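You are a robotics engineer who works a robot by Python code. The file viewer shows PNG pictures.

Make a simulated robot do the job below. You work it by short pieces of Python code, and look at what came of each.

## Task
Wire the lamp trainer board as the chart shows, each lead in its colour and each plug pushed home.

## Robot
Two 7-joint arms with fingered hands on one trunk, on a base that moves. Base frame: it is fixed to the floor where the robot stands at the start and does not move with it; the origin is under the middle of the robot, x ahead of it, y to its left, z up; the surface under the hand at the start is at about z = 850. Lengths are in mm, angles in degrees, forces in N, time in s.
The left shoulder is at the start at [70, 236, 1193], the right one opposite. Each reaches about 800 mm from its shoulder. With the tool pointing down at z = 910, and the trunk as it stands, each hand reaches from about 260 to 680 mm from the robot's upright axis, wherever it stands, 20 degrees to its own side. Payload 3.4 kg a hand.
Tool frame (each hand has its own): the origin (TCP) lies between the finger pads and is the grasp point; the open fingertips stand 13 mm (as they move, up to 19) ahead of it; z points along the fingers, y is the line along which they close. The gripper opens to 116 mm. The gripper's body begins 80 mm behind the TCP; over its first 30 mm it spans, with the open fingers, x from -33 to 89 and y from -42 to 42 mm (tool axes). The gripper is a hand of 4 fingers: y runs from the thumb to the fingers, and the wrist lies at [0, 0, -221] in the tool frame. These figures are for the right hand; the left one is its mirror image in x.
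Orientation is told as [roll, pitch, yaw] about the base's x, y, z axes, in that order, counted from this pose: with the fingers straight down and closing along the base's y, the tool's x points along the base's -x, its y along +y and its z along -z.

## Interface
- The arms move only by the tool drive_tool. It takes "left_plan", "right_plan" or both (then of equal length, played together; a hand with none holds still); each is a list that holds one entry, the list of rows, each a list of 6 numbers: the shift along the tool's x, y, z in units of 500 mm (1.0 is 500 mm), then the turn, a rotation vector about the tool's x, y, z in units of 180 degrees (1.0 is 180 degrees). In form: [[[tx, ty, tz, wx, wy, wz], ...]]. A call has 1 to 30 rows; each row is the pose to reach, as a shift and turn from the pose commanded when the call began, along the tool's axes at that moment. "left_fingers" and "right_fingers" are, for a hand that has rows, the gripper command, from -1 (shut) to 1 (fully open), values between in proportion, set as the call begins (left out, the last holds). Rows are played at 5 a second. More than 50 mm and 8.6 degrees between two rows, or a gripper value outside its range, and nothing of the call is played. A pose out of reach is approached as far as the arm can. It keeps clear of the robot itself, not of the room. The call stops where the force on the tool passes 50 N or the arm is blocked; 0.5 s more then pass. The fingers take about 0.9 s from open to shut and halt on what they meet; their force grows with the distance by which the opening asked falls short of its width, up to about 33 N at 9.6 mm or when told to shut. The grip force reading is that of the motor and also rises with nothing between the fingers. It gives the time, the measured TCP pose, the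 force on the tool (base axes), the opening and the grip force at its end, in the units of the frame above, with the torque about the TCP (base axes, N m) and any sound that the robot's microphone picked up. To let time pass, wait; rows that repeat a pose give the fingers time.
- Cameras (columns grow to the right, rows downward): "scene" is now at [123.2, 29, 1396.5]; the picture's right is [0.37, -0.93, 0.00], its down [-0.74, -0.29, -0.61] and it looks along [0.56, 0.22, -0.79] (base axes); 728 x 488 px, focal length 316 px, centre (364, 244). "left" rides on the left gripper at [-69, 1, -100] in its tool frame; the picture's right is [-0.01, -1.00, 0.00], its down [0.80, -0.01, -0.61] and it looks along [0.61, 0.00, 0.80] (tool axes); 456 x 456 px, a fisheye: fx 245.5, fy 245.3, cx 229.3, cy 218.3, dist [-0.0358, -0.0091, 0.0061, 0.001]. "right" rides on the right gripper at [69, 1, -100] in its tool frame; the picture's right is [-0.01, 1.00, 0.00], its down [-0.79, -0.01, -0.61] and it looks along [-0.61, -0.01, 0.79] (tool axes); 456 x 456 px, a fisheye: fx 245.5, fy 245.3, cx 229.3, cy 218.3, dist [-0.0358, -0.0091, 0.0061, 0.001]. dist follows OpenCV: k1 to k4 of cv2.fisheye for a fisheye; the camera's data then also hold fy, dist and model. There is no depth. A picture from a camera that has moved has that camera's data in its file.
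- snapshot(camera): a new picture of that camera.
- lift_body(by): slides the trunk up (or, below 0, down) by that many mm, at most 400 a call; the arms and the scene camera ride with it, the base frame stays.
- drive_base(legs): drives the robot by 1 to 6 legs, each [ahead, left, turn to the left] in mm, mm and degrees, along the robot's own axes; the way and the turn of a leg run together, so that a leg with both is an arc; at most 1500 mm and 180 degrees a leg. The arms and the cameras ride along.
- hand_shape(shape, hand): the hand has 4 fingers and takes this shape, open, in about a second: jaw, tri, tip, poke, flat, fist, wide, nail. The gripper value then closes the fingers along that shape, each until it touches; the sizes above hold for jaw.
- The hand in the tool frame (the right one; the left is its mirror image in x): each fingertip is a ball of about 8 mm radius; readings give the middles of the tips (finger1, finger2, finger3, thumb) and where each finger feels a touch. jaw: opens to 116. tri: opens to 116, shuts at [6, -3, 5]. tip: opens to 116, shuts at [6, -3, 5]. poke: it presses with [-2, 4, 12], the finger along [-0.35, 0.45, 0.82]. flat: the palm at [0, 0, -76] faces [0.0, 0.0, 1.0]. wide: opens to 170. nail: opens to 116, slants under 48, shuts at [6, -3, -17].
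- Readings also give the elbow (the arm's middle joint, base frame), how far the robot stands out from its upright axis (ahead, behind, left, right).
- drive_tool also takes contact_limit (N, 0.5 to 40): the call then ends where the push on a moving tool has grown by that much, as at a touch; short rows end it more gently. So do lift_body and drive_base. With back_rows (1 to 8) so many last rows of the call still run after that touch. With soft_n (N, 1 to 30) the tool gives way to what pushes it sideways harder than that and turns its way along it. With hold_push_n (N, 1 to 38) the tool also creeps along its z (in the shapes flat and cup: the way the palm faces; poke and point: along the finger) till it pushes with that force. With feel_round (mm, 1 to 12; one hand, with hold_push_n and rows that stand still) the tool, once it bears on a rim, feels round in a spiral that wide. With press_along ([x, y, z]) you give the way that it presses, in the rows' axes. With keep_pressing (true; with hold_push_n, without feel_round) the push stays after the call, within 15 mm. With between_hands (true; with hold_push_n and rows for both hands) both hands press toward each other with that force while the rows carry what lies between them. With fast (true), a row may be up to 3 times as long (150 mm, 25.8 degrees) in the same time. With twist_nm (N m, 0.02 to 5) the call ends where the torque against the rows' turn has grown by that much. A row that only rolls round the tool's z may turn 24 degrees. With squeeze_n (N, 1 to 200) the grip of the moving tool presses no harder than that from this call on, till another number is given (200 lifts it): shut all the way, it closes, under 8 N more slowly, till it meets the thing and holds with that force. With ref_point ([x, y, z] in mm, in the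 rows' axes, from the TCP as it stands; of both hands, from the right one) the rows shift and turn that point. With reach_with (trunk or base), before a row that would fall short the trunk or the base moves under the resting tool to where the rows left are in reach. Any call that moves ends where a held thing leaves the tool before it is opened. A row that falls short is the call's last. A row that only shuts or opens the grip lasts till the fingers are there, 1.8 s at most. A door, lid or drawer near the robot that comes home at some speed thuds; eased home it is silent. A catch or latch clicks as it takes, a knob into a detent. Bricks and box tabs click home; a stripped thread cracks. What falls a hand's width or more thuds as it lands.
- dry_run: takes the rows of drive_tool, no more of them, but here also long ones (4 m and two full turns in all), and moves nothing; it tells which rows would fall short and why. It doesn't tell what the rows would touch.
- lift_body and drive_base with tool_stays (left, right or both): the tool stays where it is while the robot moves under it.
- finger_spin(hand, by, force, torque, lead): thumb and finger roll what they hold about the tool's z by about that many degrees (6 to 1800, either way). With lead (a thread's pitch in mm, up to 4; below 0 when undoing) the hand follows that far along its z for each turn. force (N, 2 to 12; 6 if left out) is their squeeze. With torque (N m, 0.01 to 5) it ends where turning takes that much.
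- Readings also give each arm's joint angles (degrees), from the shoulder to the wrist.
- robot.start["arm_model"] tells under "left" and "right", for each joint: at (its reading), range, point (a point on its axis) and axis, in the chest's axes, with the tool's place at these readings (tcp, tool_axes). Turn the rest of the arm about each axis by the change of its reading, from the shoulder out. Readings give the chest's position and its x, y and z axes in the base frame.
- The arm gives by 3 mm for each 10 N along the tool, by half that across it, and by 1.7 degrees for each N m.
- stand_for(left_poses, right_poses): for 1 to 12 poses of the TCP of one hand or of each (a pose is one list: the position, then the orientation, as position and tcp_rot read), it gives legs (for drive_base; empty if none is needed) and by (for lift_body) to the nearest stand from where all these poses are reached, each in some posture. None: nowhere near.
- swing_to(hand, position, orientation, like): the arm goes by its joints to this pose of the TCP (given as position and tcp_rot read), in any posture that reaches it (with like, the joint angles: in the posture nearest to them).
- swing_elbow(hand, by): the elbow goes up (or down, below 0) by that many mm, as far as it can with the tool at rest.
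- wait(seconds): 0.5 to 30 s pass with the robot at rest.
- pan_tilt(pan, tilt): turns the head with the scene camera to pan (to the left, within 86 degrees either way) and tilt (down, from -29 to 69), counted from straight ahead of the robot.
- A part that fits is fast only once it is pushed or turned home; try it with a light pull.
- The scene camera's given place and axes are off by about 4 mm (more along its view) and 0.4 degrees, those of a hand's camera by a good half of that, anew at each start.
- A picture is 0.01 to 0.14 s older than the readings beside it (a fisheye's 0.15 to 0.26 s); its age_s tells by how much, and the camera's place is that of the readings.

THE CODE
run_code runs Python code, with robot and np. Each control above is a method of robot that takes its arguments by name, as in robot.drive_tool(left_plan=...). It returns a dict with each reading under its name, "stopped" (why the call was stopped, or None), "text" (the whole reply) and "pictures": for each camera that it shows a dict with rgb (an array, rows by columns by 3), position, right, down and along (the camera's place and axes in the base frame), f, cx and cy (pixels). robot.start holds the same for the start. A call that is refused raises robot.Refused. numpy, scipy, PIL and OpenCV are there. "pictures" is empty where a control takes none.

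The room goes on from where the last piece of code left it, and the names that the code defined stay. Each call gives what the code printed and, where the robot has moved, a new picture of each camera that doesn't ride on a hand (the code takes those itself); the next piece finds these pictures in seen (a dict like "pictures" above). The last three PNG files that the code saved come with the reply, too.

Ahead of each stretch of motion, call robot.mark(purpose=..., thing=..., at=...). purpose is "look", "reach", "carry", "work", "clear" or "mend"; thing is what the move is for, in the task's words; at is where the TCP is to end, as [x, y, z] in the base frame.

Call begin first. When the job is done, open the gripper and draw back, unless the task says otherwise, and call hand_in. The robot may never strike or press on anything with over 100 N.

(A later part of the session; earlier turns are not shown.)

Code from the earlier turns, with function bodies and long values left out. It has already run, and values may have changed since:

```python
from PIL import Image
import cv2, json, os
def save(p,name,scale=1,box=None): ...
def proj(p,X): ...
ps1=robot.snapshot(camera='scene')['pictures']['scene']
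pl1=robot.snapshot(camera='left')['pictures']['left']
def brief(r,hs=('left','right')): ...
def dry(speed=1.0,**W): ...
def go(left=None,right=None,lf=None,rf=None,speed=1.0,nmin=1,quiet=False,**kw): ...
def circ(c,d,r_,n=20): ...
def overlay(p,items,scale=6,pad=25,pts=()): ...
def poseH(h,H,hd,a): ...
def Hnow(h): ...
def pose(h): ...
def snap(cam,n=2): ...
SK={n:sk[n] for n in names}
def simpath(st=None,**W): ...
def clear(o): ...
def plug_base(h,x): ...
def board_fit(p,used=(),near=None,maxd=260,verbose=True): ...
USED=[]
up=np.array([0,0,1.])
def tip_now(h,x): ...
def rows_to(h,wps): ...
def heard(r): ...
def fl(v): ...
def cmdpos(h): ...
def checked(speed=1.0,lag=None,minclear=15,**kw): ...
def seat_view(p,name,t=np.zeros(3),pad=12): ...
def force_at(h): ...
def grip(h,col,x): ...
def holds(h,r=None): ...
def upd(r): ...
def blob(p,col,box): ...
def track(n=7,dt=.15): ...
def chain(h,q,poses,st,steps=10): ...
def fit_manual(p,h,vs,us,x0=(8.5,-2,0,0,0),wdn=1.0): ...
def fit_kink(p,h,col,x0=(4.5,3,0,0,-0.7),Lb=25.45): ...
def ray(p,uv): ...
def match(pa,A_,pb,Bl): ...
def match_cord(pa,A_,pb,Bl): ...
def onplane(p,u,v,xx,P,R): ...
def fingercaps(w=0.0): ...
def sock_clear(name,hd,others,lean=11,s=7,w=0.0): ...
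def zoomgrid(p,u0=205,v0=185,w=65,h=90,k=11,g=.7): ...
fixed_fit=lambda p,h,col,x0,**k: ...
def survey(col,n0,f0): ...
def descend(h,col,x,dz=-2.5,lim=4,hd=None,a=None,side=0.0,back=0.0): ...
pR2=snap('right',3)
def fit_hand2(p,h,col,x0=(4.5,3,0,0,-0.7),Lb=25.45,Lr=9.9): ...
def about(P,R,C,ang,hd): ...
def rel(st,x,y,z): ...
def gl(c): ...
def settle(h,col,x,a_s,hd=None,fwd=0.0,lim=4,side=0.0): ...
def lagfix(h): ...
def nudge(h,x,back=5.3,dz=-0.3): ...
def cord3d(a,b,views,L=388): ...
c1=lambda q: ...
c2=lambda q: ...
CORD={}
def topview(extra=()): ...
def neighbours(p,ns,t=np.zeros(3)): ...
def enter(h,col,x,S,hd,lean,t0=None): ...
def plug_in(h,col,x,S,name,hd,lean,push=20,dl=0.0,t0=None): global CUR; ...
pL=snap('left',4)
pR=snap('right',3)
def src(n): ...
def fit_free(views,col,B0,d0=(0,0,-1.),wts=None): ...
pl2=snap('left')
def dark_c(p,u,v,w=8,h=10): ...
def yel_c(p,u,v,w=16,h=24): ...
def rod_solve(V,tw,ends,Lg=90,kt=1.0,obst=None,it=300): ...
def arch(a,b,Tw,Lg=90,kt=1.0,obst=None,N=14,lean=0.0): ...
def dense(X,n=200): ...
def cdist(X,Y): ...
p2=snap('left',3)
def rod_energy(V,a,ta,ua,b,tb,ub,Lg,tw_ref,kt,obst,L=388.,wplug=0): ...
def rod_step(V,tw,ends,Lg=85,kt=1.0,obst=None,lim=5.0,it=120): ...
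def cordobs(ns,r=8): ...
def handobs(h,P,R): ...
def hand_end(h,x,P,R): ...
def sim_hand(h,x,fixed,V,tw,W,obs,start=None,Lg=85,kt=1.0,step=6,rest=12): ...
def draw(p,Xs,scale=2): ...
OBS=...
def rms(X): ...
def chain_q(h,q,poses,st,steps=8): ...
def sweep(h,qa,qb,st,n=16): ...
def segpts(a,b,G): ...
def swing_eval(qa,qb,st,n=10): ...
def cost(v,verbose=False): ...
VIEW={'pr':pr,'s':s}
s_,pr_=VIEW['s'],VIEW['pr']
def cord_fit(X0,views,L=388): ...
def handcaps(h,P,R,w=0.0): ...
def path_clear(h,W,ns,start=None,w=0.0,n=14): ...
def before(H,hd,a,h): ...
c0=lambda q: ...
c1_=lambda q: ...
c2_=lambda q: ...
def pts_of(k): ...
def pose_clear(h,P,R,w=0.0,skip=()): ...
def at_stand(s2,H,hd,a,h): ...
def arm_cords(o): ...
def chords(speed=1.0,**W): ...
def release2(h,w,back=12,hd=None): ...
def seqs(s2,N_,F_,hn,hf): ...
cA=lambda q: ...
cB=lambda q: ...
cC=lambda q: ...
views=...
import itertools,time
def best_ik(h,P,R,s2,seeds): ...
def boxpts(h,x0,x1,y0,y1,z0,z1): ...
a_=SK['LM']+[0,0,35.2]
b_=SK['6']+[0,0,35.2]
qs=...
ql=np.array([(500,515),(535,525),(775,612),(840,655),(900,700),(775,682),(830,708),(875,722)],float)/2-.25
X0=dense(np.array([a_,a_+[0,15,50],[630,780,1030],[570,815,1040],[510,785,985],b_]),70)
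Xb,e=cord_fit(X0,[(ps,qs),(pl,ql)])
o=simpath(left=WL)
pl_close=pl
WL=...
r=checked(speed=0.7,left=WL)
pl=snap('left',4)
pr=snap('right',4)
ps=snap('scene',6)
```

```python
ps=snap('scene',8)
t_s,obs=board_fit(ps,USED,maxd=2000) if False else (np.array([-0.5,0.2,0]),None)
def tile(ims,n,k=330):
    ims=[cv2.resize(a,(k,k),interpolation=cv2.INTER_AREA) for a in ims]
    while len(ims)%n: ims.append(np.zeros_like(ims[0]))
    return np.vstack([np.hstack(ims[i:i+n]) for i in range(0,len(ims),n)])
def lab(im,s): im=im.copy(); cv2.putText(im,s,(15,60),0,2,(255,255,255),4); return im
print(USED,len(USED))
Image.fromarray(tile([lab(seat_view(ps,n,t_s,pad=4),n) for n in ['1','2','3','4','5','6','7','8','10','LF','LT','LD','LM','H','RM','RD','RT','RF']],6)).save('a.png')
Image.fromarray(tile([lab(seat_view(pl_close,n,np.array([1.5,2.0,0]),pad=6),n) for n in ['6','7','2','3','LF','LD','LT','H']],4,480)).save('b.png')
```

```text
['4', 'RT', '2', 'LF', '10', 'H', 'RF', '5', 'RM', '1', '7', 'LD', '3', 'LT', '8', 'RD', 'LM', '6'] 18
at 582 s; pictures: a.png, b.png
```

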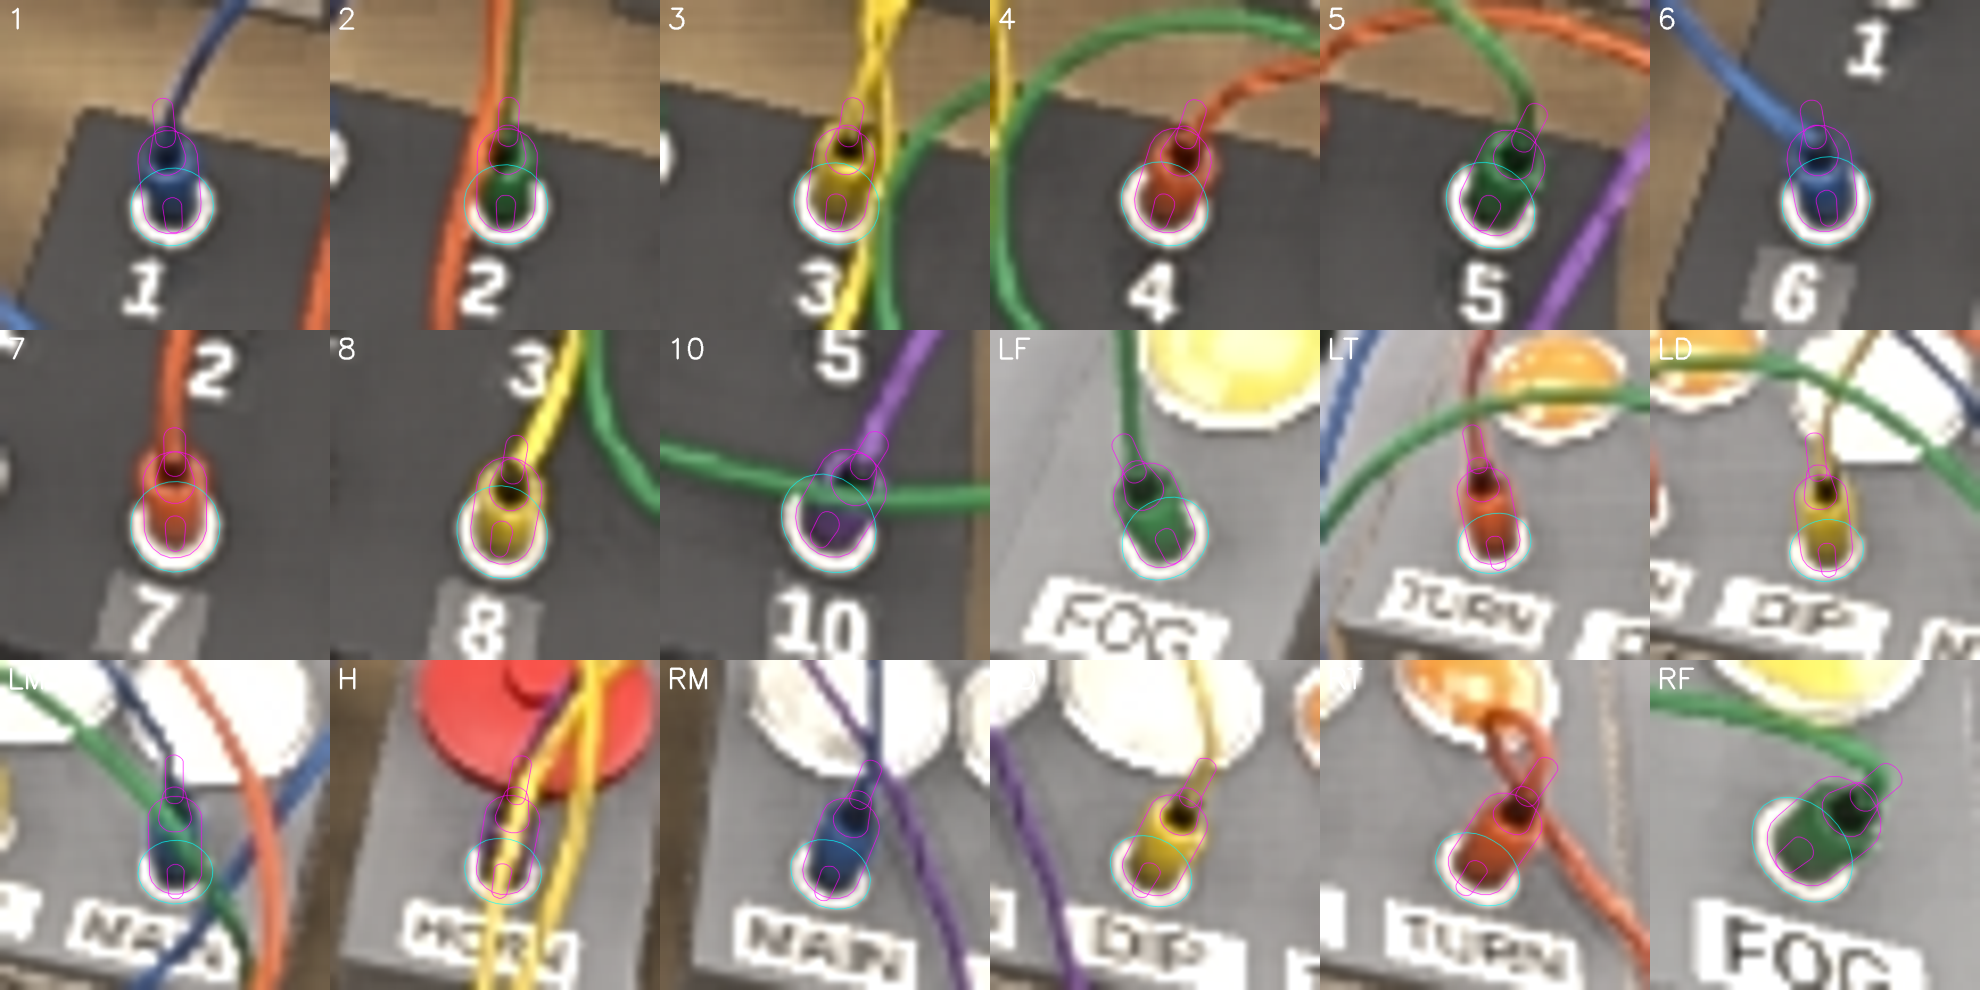

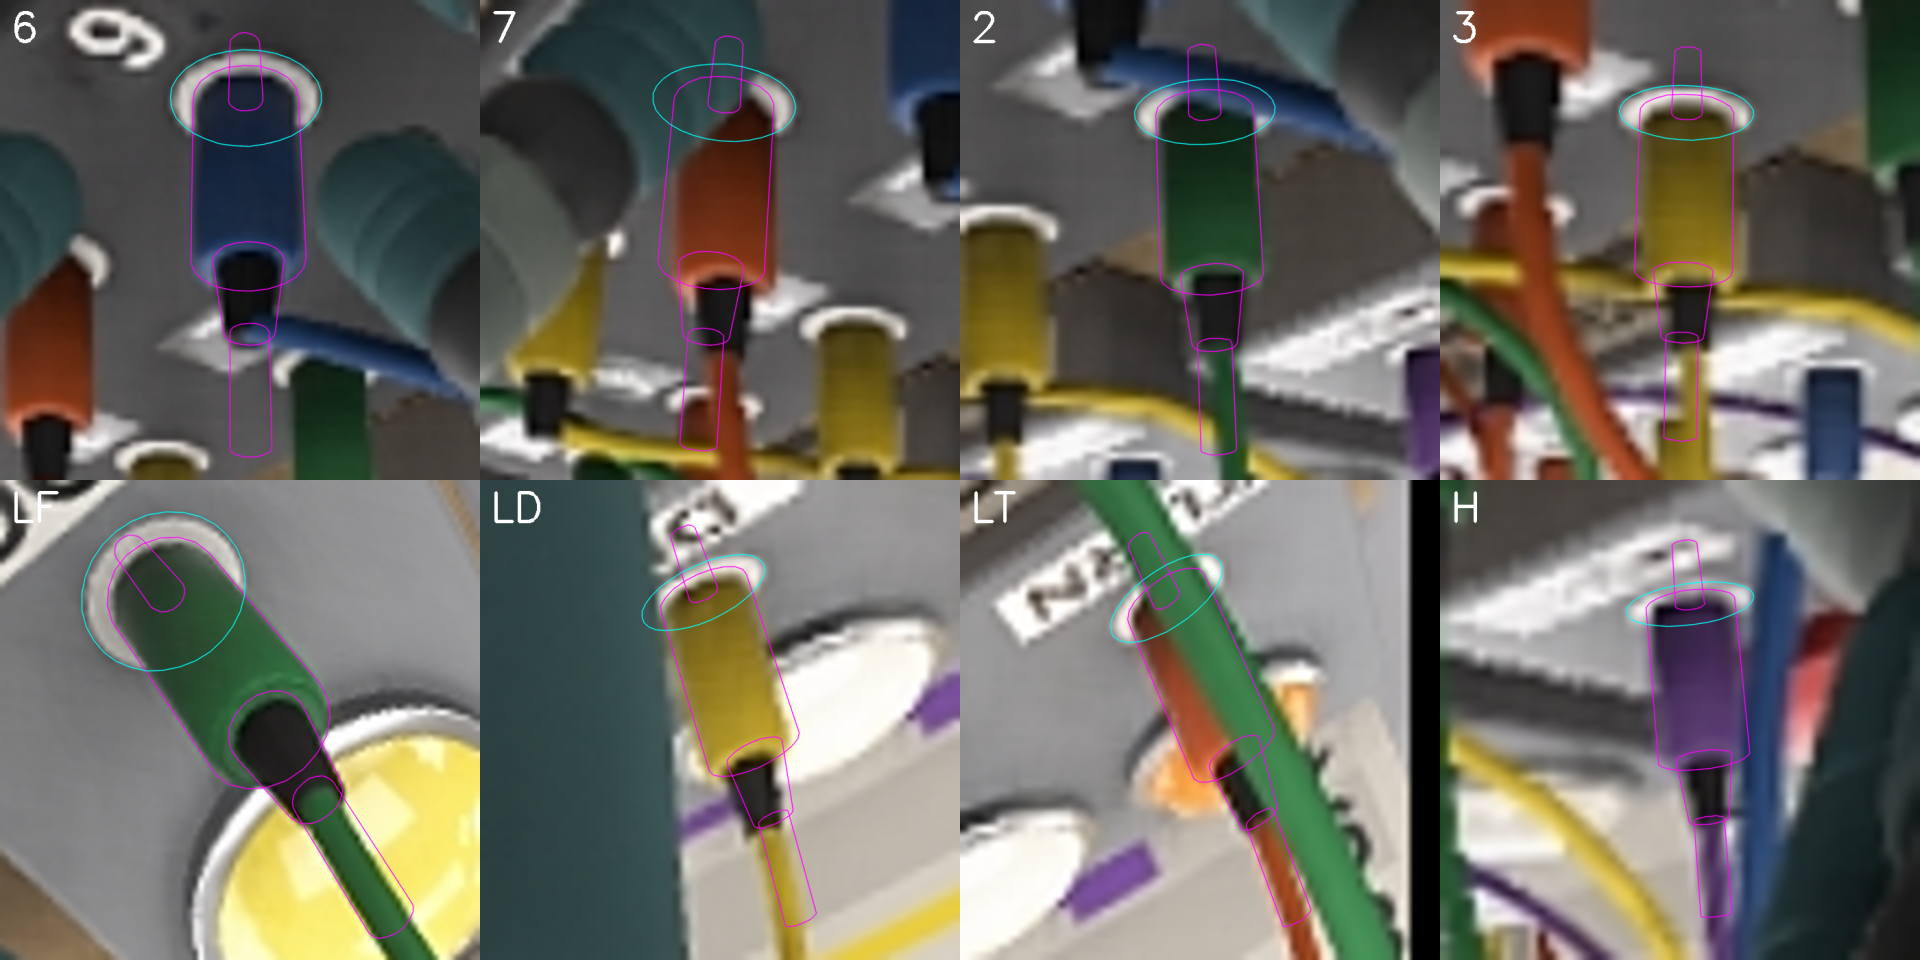

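```python
found={}
def walk(o,path,d=0):
    if isinstance(o,dict):
        if 'rgb' in o and 'position' in o: found.setdefault(id(o['rgb']),(path,o)); return
        if d<3:
            for k,v in list(o.items())[:200]: walk(v,path+'[%r]'%(k,),d+1)
    elif isinstance(o,(list,tuple)) and d<3:
        for i,v in enumerate(o[:200]): walk(v,path+'[%d]'%i,d+1)
for k,v in list(globals().items()):
    if k not in('found','__builtins__'): walk(v,k)
for path,o in found.values():
    try: uv=proj(o,SK['7'])[0]
    except Exception as e: uv=None
    print(path,o['rgb'].shape,np.round(o['position']),round(float(np.linalg.norm(SK['7']-o['position']))),None if uv is None else np.round(uv))
import os,glob
print([(f,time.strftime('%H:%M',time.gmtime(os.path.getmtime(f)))) for f in sorted(glob.glob('*.png'),key=os.path.getmtime)], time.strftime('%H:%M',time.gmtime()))
```

```text
seen['scene'] (488, 728, 3) [ 247.  647. 1492.] 631 [366. 371.]
pl (456, 456, 3) [ 361.  937. 1223.] 426 [215. 180.]
pr (456, 456, 3) [ 633.  463. 1291.] 478 [330. 137.]
ps (488, 728, 3) [ 249.  643. 1493.] 631 [365. 371.]
s (488, 728, 3) [ 208.  -37. 1332.] 873 [ 53. 196.]
p (456, 456, 3) [ 725. -163.  974.] 884 [-196.  402.]
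s_ (488, 728, 3) [ 255.  686. 1558.] 690 [401. 365.]
ps1 (488, 728, 3) [ 284.  394. 1396.] 599 [237. 303.]
pl1 (456, 456, 3) [ 584.  632. 1262.] 385 [205. 141.]
pr1 (456, 456, 3) [ 493.  296. 1258.] 524 [437.  70.]
psa (488, 728, 3) [ 284.  394. 1396.] 599 [237. 303.]
views[0][0] (488, 728, 3) [ 176.  588. 1337.] 529 [363. 260.]
views[2][0] (456, 456, 3) [ 592.  739. 1292.] 418 [176. 234.]
OBS[0][0] (488, 728, 3) [ 257.  686. 1552.] 683 [401. 364.]
OBS[1][0] (456, 456, 3) [ 642.  951. 1111.] 390 [127. 252.]
OBS[2][0] (456, 456, 3) [ 471.  608. 1257.] 364 [277.  74.]
pr2 (456, 456, 3) [ 461.  319. 1070.] 397 [493. 224.]
pl2 (456, 456, 3) [ 709.  783. 1055.] 311 [  7. 161.]
sc2 (488, 728, 3) [ 286.  393. 1390.] 593 [236. 302.]
pra (456, 456, 3) [ 461.  319. 1070.] 397 [493. 224.]
cs0 (488, 728, 3) [ 125.   28. 1396.] 884 [156. 184.]
cr0 (456, 456, 3) [ 336.  -51. 1260.] 823 [488. 174.]
cl0 (456, 456, 3) [ 402.  291. 1262.] 533 [20. 73.]
pr3raw (456, 456, 3) [ 502.  239. 1001.] 452 [544. 239.]
TIPOBS[10][0] (456, 456, 3) [ -69.    1. -100.] 1319 [ 97. 181.]
S0['pictures']['right'] (456, 456, 3) [ 338.  -52. 1258.] 822 [490. 174.]
S0['pictures']['left'] (456, 456, 3) [ 402.  291. 1264.] 534 [21. 72.]
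p_old (456, 456, 3) [781. 228. 998.] 560 [-153.  464.]
pL (456, 456, 3) [ 577. 1039. 1260.] 523 [202. 306.]
pR (456, 456, 3) [ 403.  638. 1169.] 278 [267.  78.]
p2 (456, 456, 3) [ 633.  876. 1017.] 288 [ 73. 239.]
pR2 (456, 456, 3) [ 503.  473. 1140.] 318 [414.  62.]
VIEW['pr'] (456, 456, 3) [ 394.  383. 1246.] 459 [400. 135.]
VIEW['p_lt'] (456, 456, 3) [ 635.  930. 1014.] 327 [ 86. 276.]
VIEW['pl_lt'] (456, 456, 3) [ 649. 1001. 1143.] 446 [128. 258.]
VIEW['s_lt'] (488, 728, 3) [ 256.  685. 1560.] 691 [400. 365.]
VIEW['s_side'] (488, 728, 3) [ 285.  197. 1339.] 674 [127. 256.]
VIEW['s_side2'] (488, 728, 3) [ 285.  196. 1338.] 674 [126. 255.]
VIEW['s_side3'] (488, 728, 3) [ 285.  198. 1338.] 673 [126. 255.]
VIEW['p_8'] (456, 456, 3) [ 336.  616. 1015.] 180 [293. 212.]
VIEW['p_rd'] (456, 456, 3) [ 486.  452. 1014.] 254 [506. 100.]
VIEW['pr_y8'] (456, 456, 3) [ 384.  495. 1181.] 344 [369. 242.]
VIEW['s_side4'] (488, 728, 3) [ 209.  -34. 1337.] 873 [ 55. 198.]
VIEW['s_side5'] (488, 728, 3) [ 208.  -37. 1333.] 873 [ 53. 196.]
pl3 (456, 456, 3) [ 510.  937. 1002.] 282 [530. 425.]
pl0 (456, 456, 3) [ 642.  952. 1110.] 390 [128. 252.]
pl_close (456, 456, 3) [ 390.  842. 1013.] 212 [197. 243.]
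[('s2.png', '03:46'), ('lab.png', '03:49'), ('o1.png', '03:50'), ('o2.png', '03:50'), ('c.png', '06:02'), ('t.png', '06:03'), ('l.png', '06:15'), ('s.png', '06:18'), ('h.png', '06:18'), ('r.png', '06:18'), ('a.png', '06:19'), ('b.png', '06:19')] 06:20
at 582 s; pictures: none, as the robot has not moved
```

```python
cands=[('pl1',pl1),('views2',views[2][0]),('views0',views[0][0]),('pL',pL),('pR',pR),('p2',p2),('pR2',pR2),('OBS2',OBS[2][0]),('OBS1',OBS[1][0]),('p_lt',VIEW['p_lt']),('p_8',VIEW['p_8']),('pr_y8',VIEW['pr_y8']),('pl2',pl2),('s_',s_),('ps1',ps1)]
ims=[]
for k,p_ in cands:
    try: ims.append(lab(seat_view(p_,'7',np.zeros(3),pad=5),k))
    except Exception as e: print(k,e)
Image.fromarray(tile(ims,5,390)).save('a.png')
Image.fromarray(tile([lab(cv2.resize(p_['rgb'],(700,700)),k) for k,p_ in cands],5,390)).save('b.png')
```

```text
at 582 s; pictures: a.png, b.png
```

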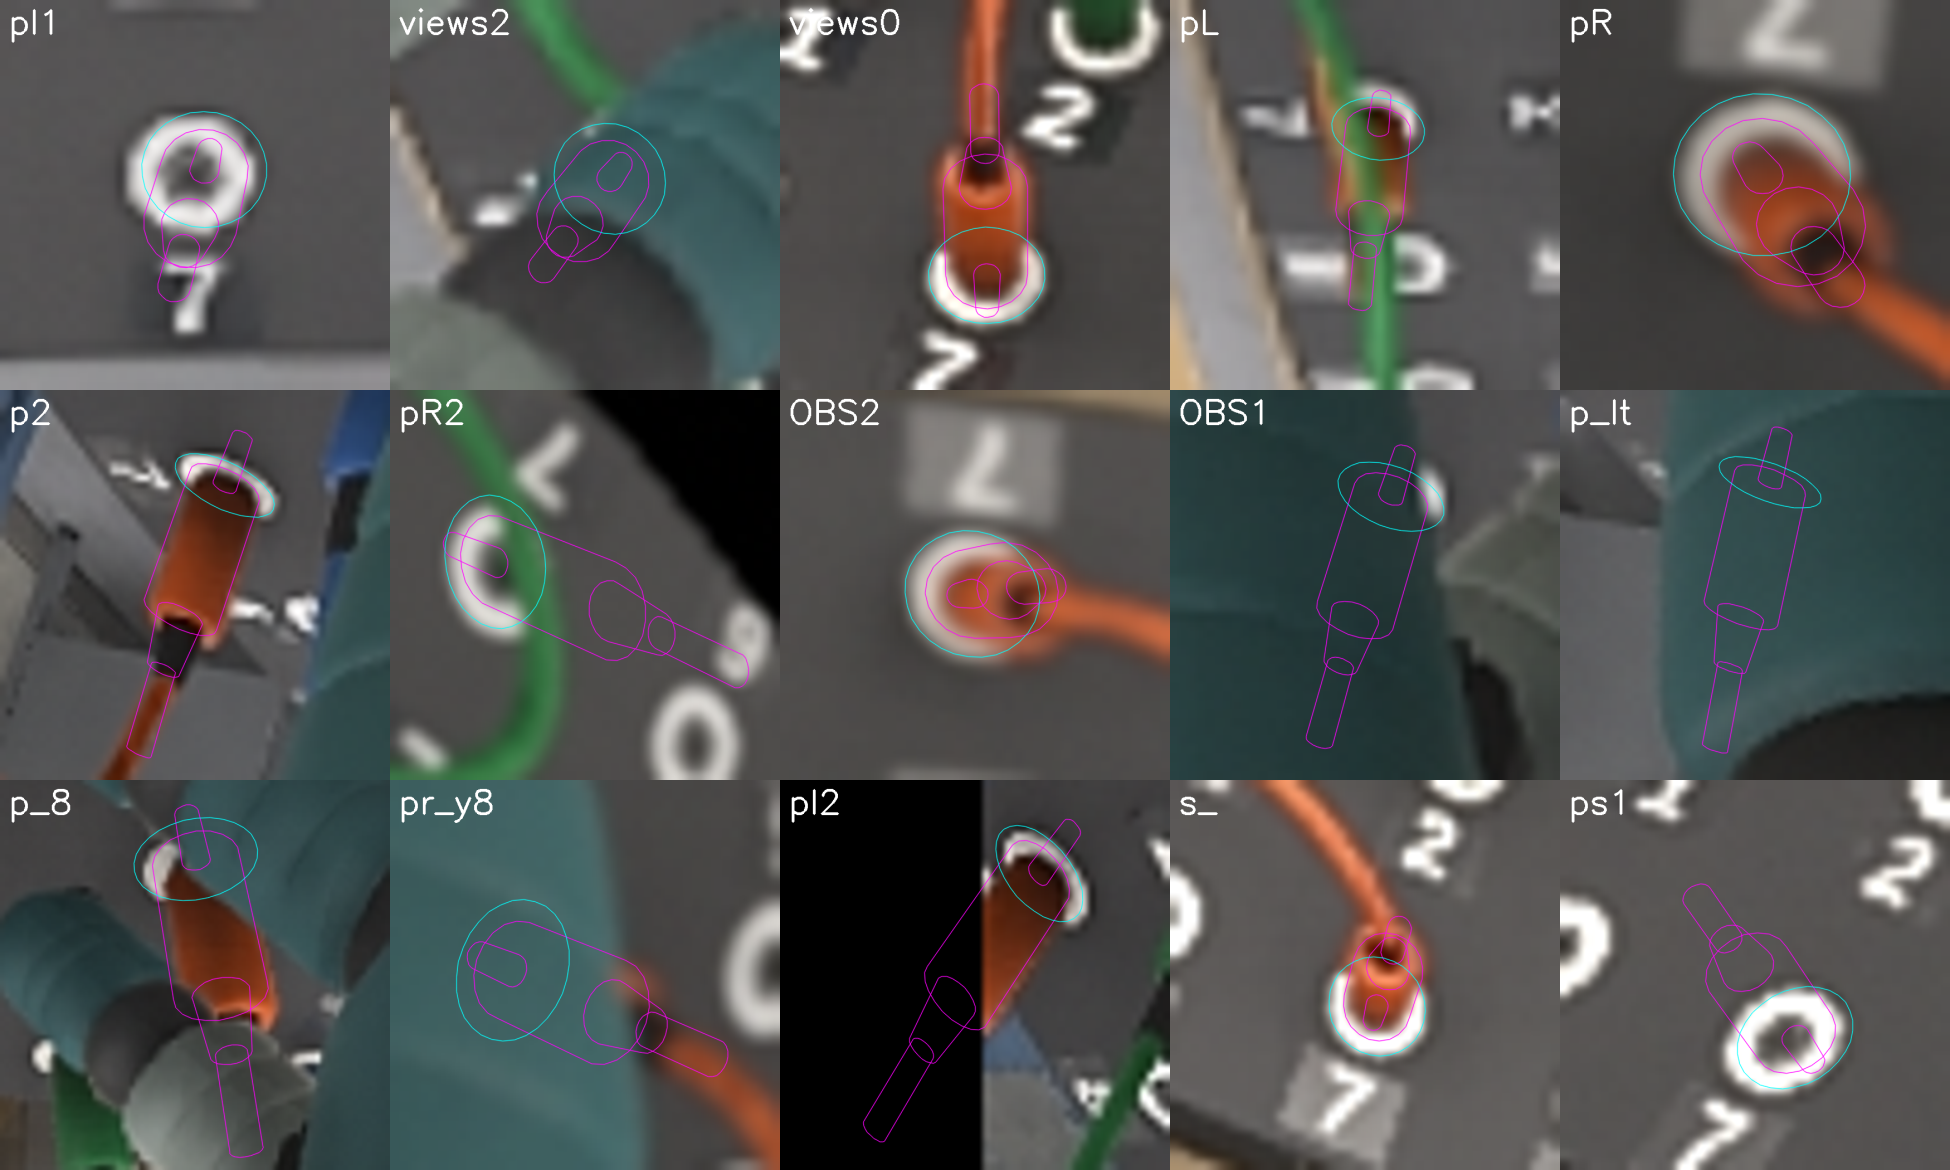

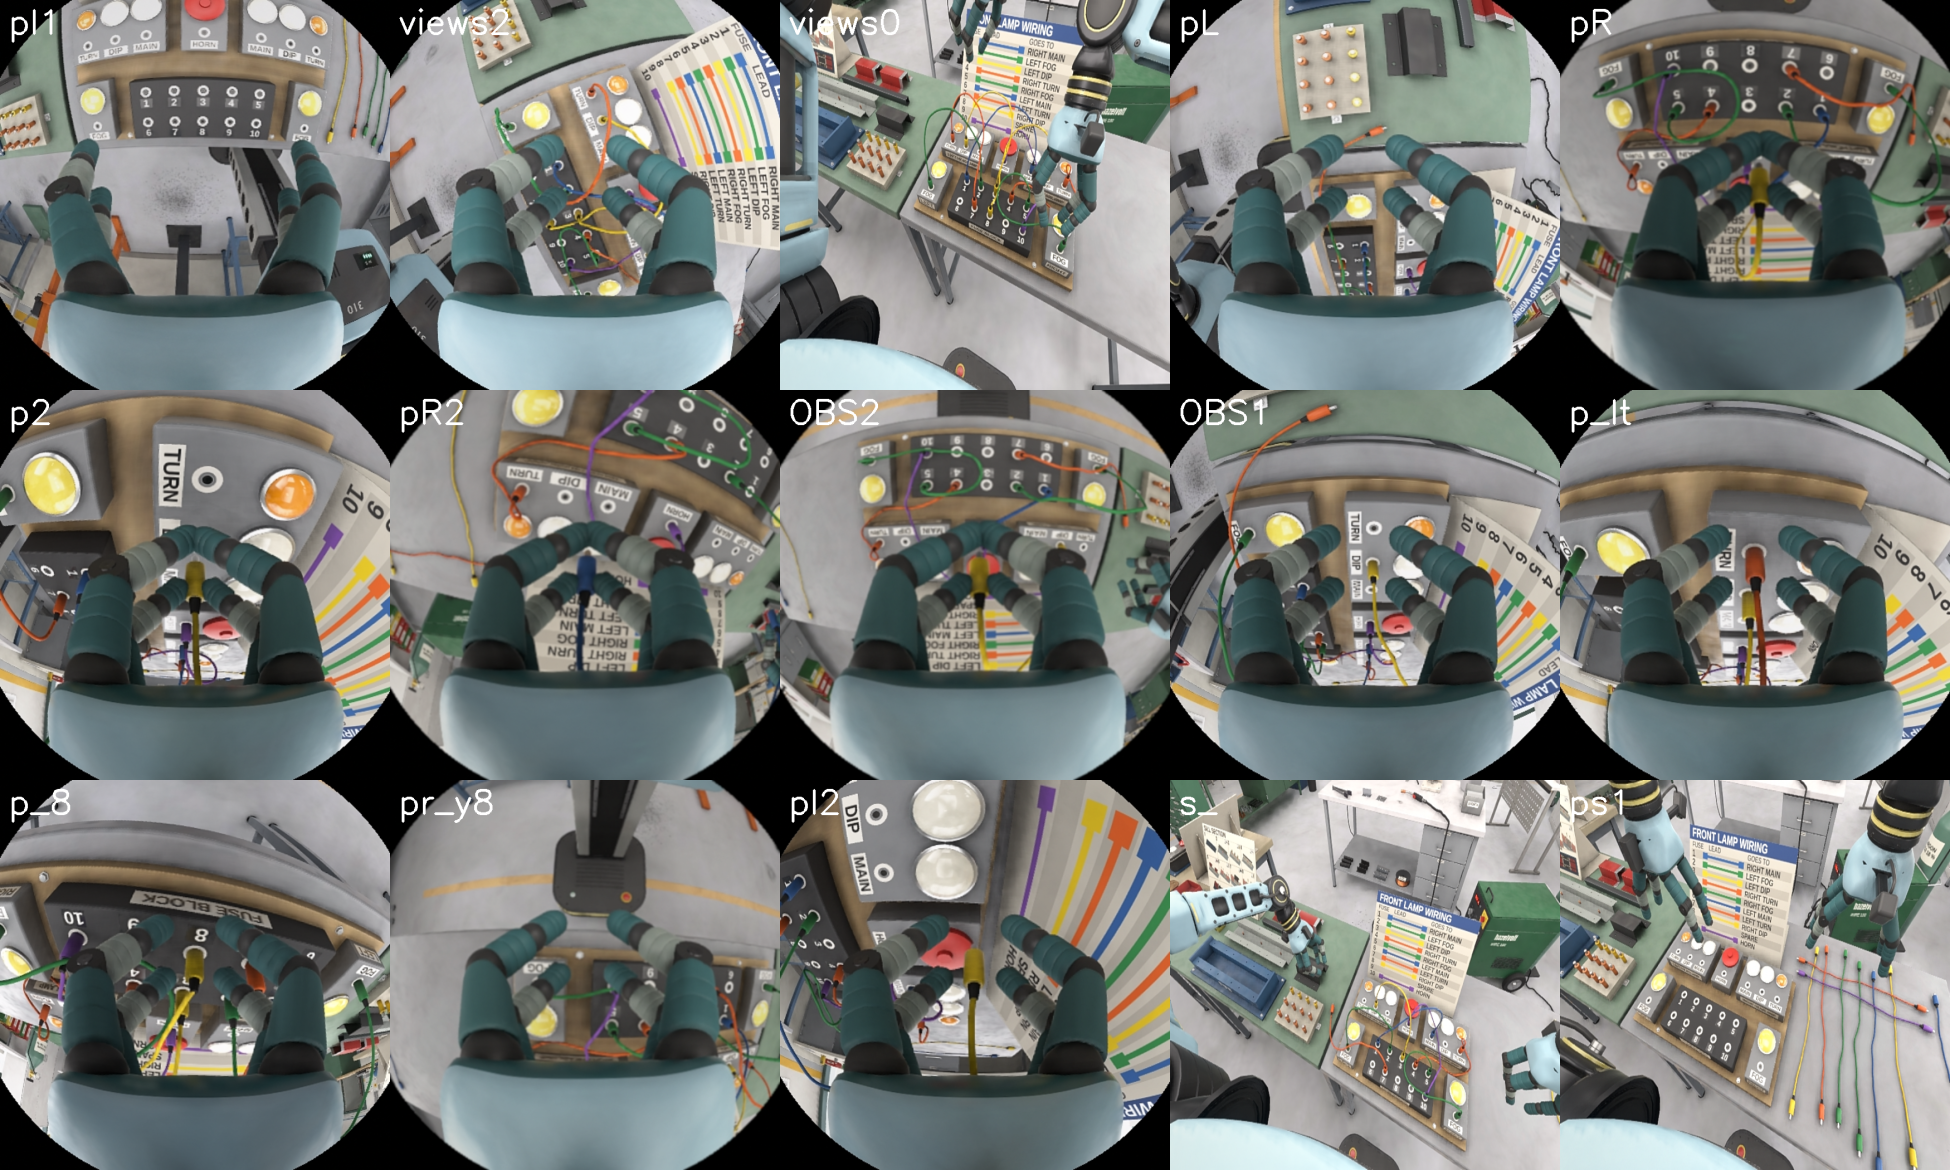

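```python
pl=snap('left',8)
Image.fromarray(np.hstack([seat_view(pl_close,'7',np.array([1.5,2.0,0]),pad=6)]+[overlay(p_,[(SK['7']+t_+[1.6,1.2,27.0],-np.array([.06,.045,1.])/np.linalg.norm([.06,.045,1.]))],pad=6,pts=[circ(SK['7']+t_,up,9.6,30)]) for p_,t_ in ((pl_close,np.array([1.5,2.0,0])),(p2,np.array([0.,0,0])))])).save('a.png')
Hg=SK['7']+[1.3,1.0,22.5]
for hd_ in (165,175,185):
    print(hd_,pose_clear('left',*poseH('left',Hg,hd_,-15),w=7,skip=('7','o7')),pose_clear('left',*poseH('left',Hg,hd_,-15),w=0,skip=('7','o7')))
WL=[poseH('left',(405,770,1100),140,-13),poseH('left',(412,700,1010),168,-15),poseH('left',Hg+[-28,2,14],175,-15)]
WG=WL+[poseH('left',Hg,175,-15)]
path_clear('left',WG,['g2','b6','o7','y8','g5'],w=7,n=16)
o=simpath(left=WG); clear(o); arm_cords(o); dry(left=WG); print([int(a[2]) for a in o['left']])
```

```text
165 [(6, '6'), (6, 'b6'), (12, '8')] [(9, 'b6'), (10, '6'), (15, '8')]
175 [(7, '6'), (7, 'b6'), (9, '8')] [(11, '6'), (11, 'b6'), (13, '8')]
185 [(8, '8'), (8, 'y8'), (10, '6')] [(11, '8'), (12, 'y8'), (14, '6')]
g2 [111, 106, 101, 97, 94, 92, 90, 88, 87, 89, 94, 99, 98, 89, 74, 49]
b6 [161, 156, 152, 147, 141, 136, 130, 123, 115, 105, 93, 79, 59, 41, 26, 7]
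o7 [226, 215, 203, 189, 175, 161, 146, 130, 114, 98, 82, 68, 50, 35, 20, 7]
y8 [286, 272, 257, 242, 226, 210, 193, 174, 155, 135, 114, 94, 69, 47, 27, 10]
g5 [301, 287, 272, 257, 242, 226, 209, 192, 173, 154, 135, 117, 95, 74, 54, 34]
left max err 0.0 min margin 7 end q [  81.    7. -111.  112.   58.  -71.   -5.] elbow [ 334.  970. 1234.]
clearance [289. 276. 264. 252. 242. 235. 236. 236. 223. 209.]
left arm to cords [109, 95, 85, 61, 0]
10 every row is in reach
left fingertips at the last pose, as now bent (base frame): [[422.0, 662.0, 912.0], [459.0, 659.0, 922.0], [462.0, 697.0, 922.0], [427.0, 700.0, 912.0]]
[13, 9, 7, 7, 7, 9, 13, 19, 27, 29]
at 582 s; pictures: scene
```

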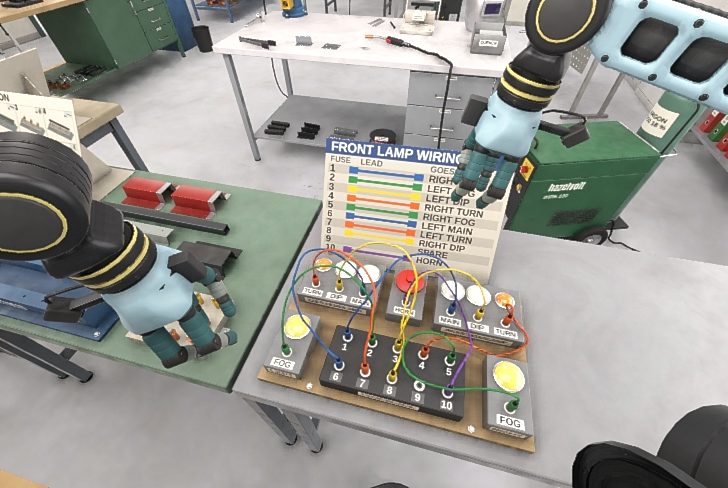

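```python
Image.fromarray(np.hstack([seat_view(pl_close,'7',np.array([1.5,2.0,0]),pad=6)]+[overlay(p_,[(SK['7']+t_+[1.6,1.2,27.0],-np.array([.06,.045,1.])/np.linalg.norm([.06,.045,1.]))],pad=6,pts=[circ(SK['7']+t_,up,9.6,30)]) for p_,t_ in ((pl_close,np.array([1.5,2.0,0])),(p2,np.array([0.,0,0])))])).save('a7.png')
print(board_fit(pl,USED,maxd=600))
```

```text
board shift [ 1.1   1.16 -0.1 ] [('9', 0.85, [-0.1, 0.1])]
(array([ 1.1 ,  1.16, -0.1 ]), [('9', array([191.6 , 212.68]), 0.8534539937973022)])
at 582 s; pictures: none, as the robot has not moved
```

View /tmp/a7.png

```text
The path /tmp/a7.png does not exist. Please provide a valid path.
```

```python
Image.open('a7.png').resize((1800,600)).save('a.png'); print(os.getcwd())
```

```text
/workdir/runs/start0
at 582 s; pictures: a.png
```

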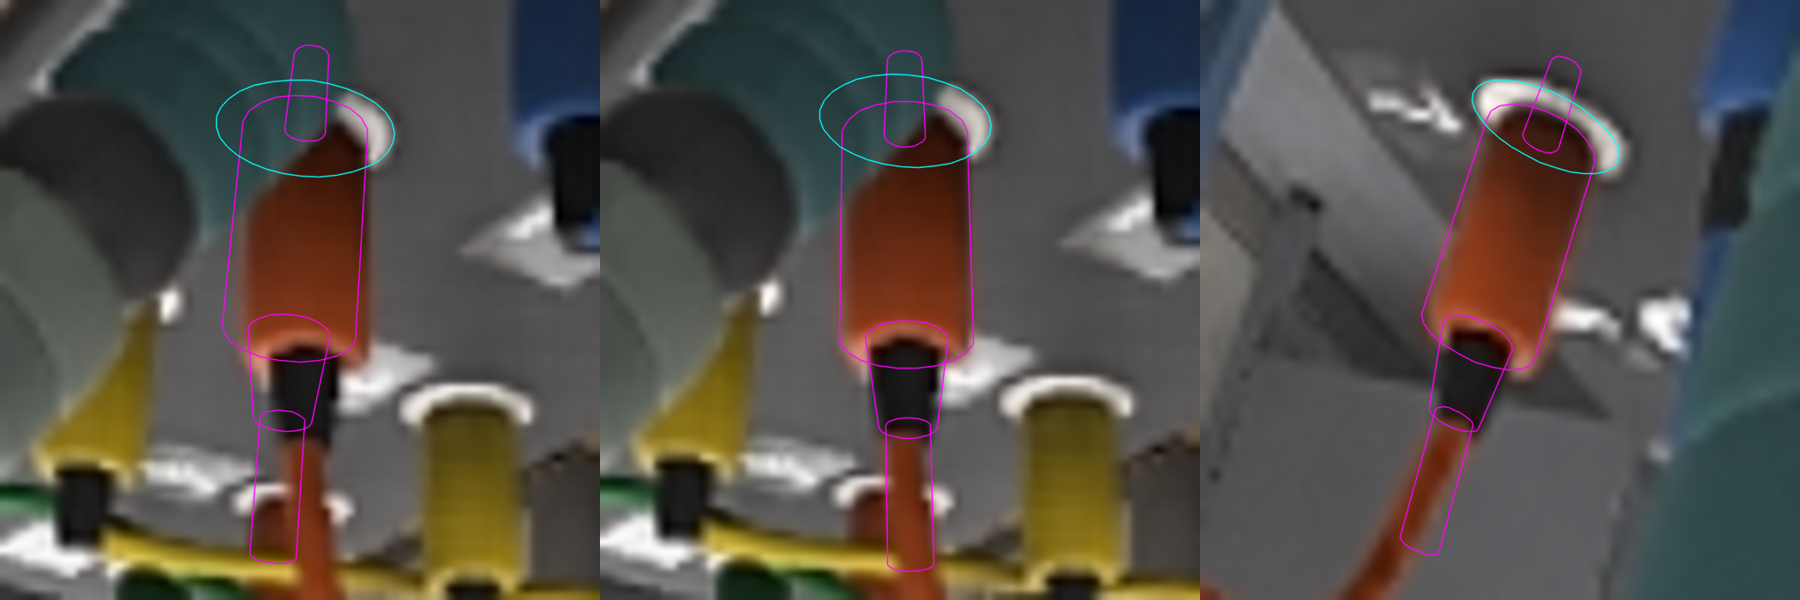

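```python
Hg=SK['7']+[1.3,1.0,22.5]+np.array([1.3,1.6,0])
WL=[poseH('left',(422,765,1095),140,-13),poseH('left',(428,700,1005),168,-15),poseH('left',Hg+[-27,2,10],176,-15)]
path_clear('left',WL,['g2','b6','o7'],w=7,n=10)
robot.mark(purpose="mend", thing="orange plug in fuse socket 7", at=fl(poseH('left',Hg,176,-15)[0]))
r=checked(speed=0.8,left=WL); print(heard(r),Hnow('left'),lagfix('left'))
pl=snap('left',6); save(pl,'h.png',2)
t,obs=board_fit(pl,USED,maxd=400)
d7=-np.array([.06,.045,1.])/np.linalg.norm([.06,.045,1.])
Image.fromarray(np.hstack([overlay(pl,[(SK['7']+t+[1.6,1.2,27.0],d7)],pad=10,pts=[circ(SK['7']+t,up,9.6,30)]),seat_view(pl,'7',t,pad=10)])).save('a.png')
```

```text
g2 [111, 96, 84, 76, 72, 69, 73, 83, 83, 73]
b6 [161, 147, 135, 125, 115, 105, 91, 72, 43, 25]
o7 [226, 203, 177, 153, 128, 104, 80, 57, 33, 19]
left [414.8, 684.8, 933.8] [-0.1, 14.6, 175.8] F [0.1, 0.0, -0.3] w 21.6 g 0.1 q [89.0, 6.0, -115.0, 119.0, 60.0, -69.0, 4.0]
t 584.7 stopped None chest [122.3, 613.1, 1282.8] ["left joints allow a turn about the tool's z of: [190.0, -240.0]"]
[] [434.34 683.37 933.94] [-0.36  1.75 -0.  ]
no rings
at 585 s; pictures: scene, h.png, a.png
```

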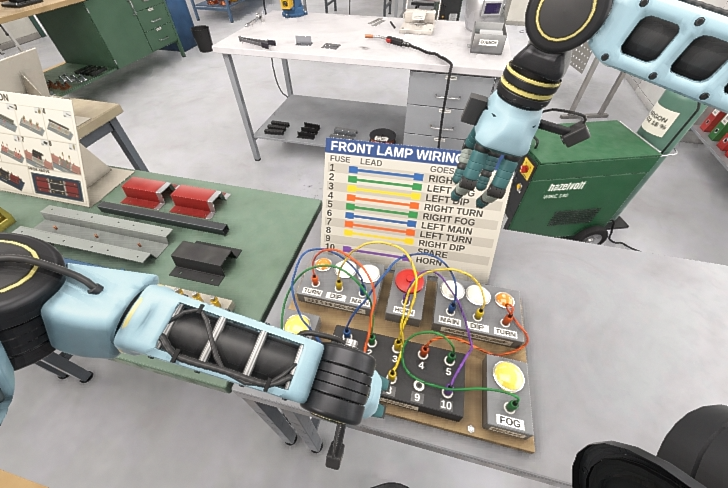

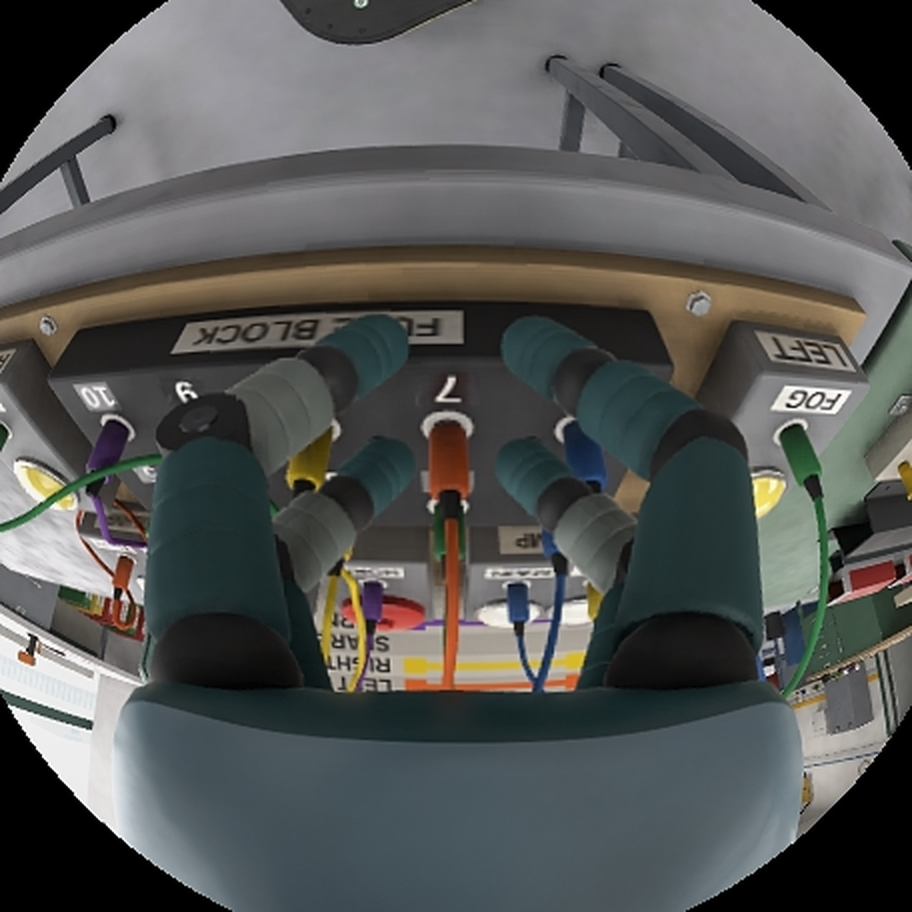

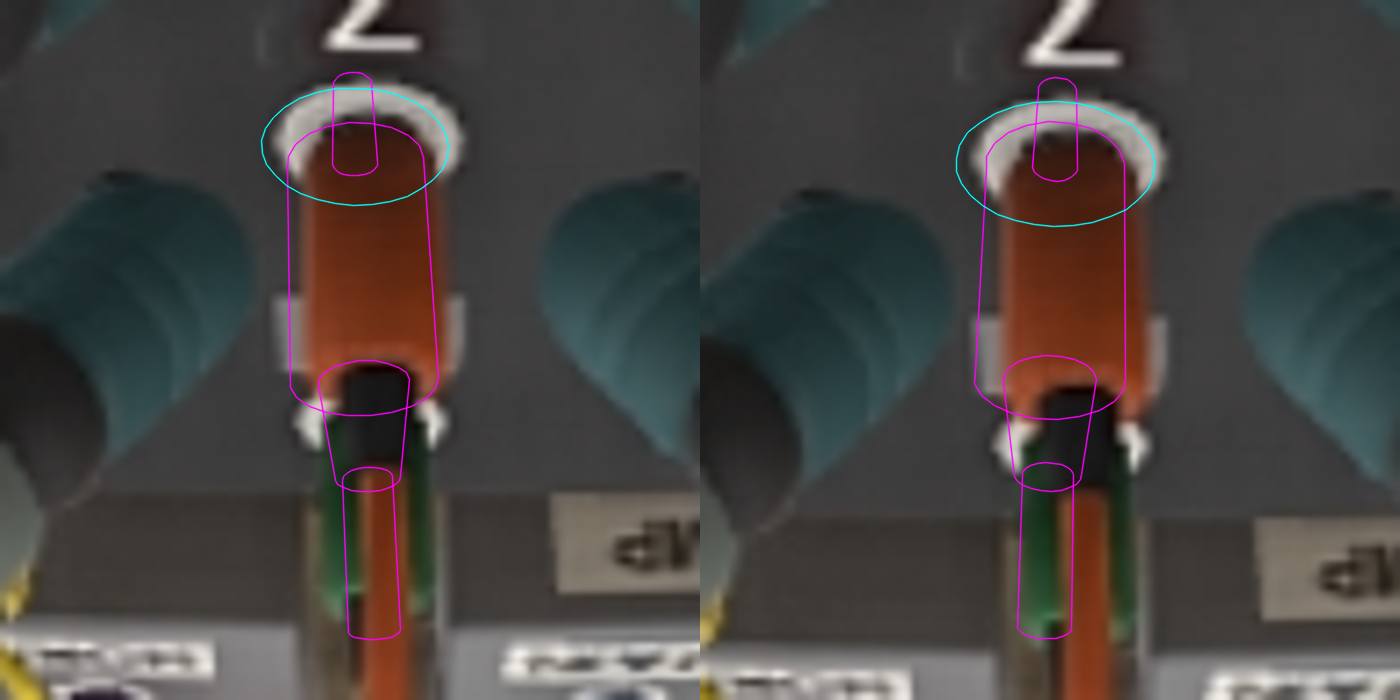

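```python
Hg=SK['7']+[1.0,1.0,22.0]; print(Hg)
lf_=lagfix('left')
r=go(left=[poseH('left',Hg+[-10,1,2]+0.8*lf_,176,-15),poseH('left',Hg+0.8*lf_,176,-15)],speed=0.35); print(Hnow('left'),lagfix('left'))
pl=snap('left',6); save(pl,'h.png',3,(128,128,328,328))
t=np.array([-0.3,1.4,0])
Image.fromarray(overlay(pl,[(SK['7']+t+[1.6,1.2,27.0],d7)],pad=20,pts=[circ(SK['7']+t,up,9.6,30)])).save('a.png')
```

```text
[462.09 678.61 922.01]
left [441.9, 682.1, 919.8] [0.2, 15.1, 175.9] F [0.3, 0.8, -0.9] w 21.6 g 0.2 q [87.0, 4.0, -115.0, 112.0, 60.0, -67.0, -0.0]
t 585.6 stopped None chest [122.3, 613.3, 1282.8] ["left joints allow a turn about the tool's z of: [180.0, -240.0]"]
[461.44 680.68 920.12] [-0.44  2.3  -0.  ]
at 586 s; pictures: scene, h.png, a.png
```

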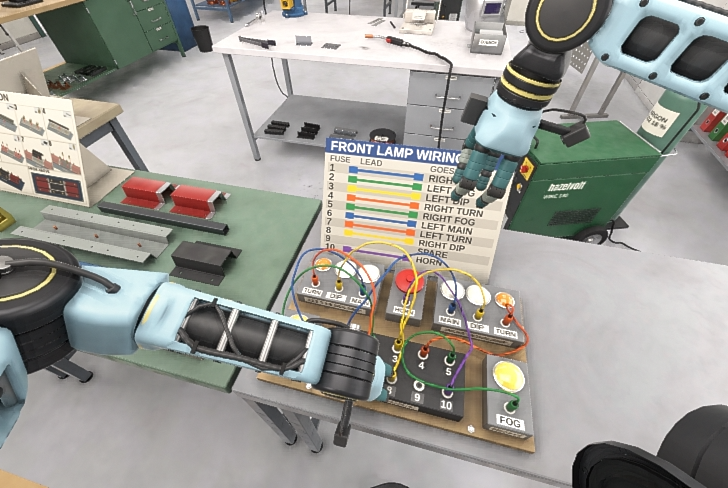

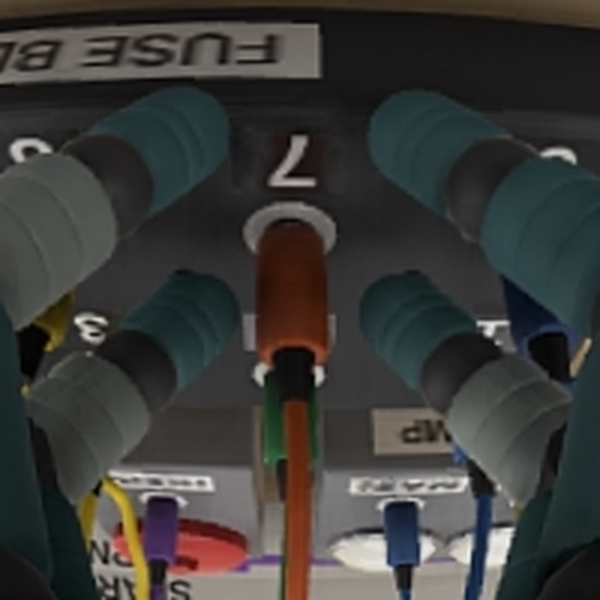

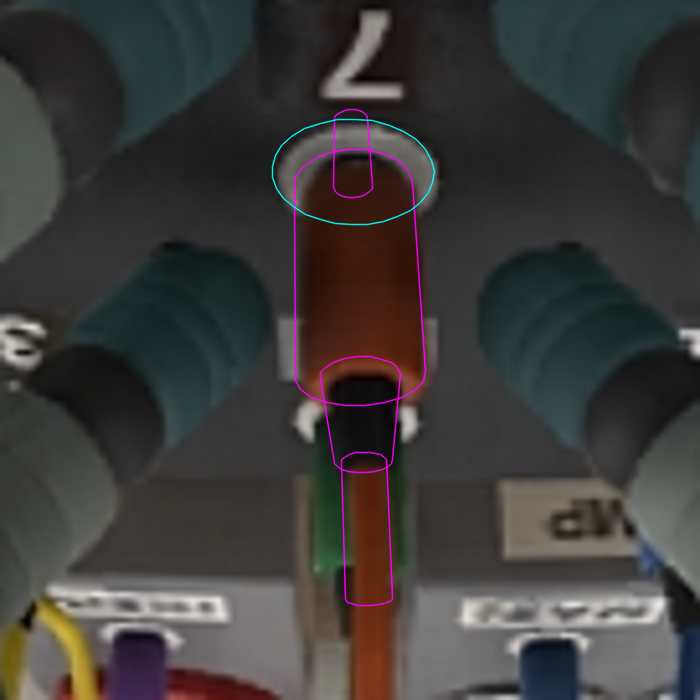

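```python
P,R=pose('left'); sh=np.array([0.7,-1.8,2.3])
r=upd(robot.drive_tool(left_plan=rows_to('left',[(P+sh,R)])))
r=upd(robot.drive_tool(left_plan=[[[0]*6]*3],left_fingers=-1)); brief(r,['left']); print(heard(r)); holds('left')
pl=snap('left',4); x7,e=fit_hand2(pl,'left','orange',(4.5,0,0,-1.2,-0.7)); print(x7,e,tip_now('left',x7)-SK['7']-t,plug_base('left',x7))
pl_b=pl
Image.fromarray(overlay(pl,[plug_base('left',x7)],pad=20,pts=[circ(SK['7']+t,up,9.6,30)])).save('a.png'); Image.fromarray(zoomgrid(pl)).save('b.png')
```

```text
left [442.7, 680.4, 921.6] [0.2, 15.1, 176.0] F [-0.6, -0.4, -0.8] w 3.1 g 32.7 q [87.0, 4.0, -115.0, 112.0, 61.0, -67.0, -0.0]
t 588.0 stopped None chest [122.3, 613.3, 1282.8] ['left_touch: [-, [19.4, 6.2, 3.9], [19.0, -6.6, 4.2], -]', "left joints allow a turn about the tool's z of: [180.0, -240.0]"]
[]
left holds: half gap 6.4, offset 0.2
[ 5.79 -2.67  0.82 -0.72 -0.7 ] [-0.01  0.03 -0.17 12.  ] [ 2.24 -0.02 -6.37] (array([462.61, 679.65, 929.13]), array([ 0.01, -0.02, -1.  ]))
at 588 s; pictures: scene, a.png, b.png
```

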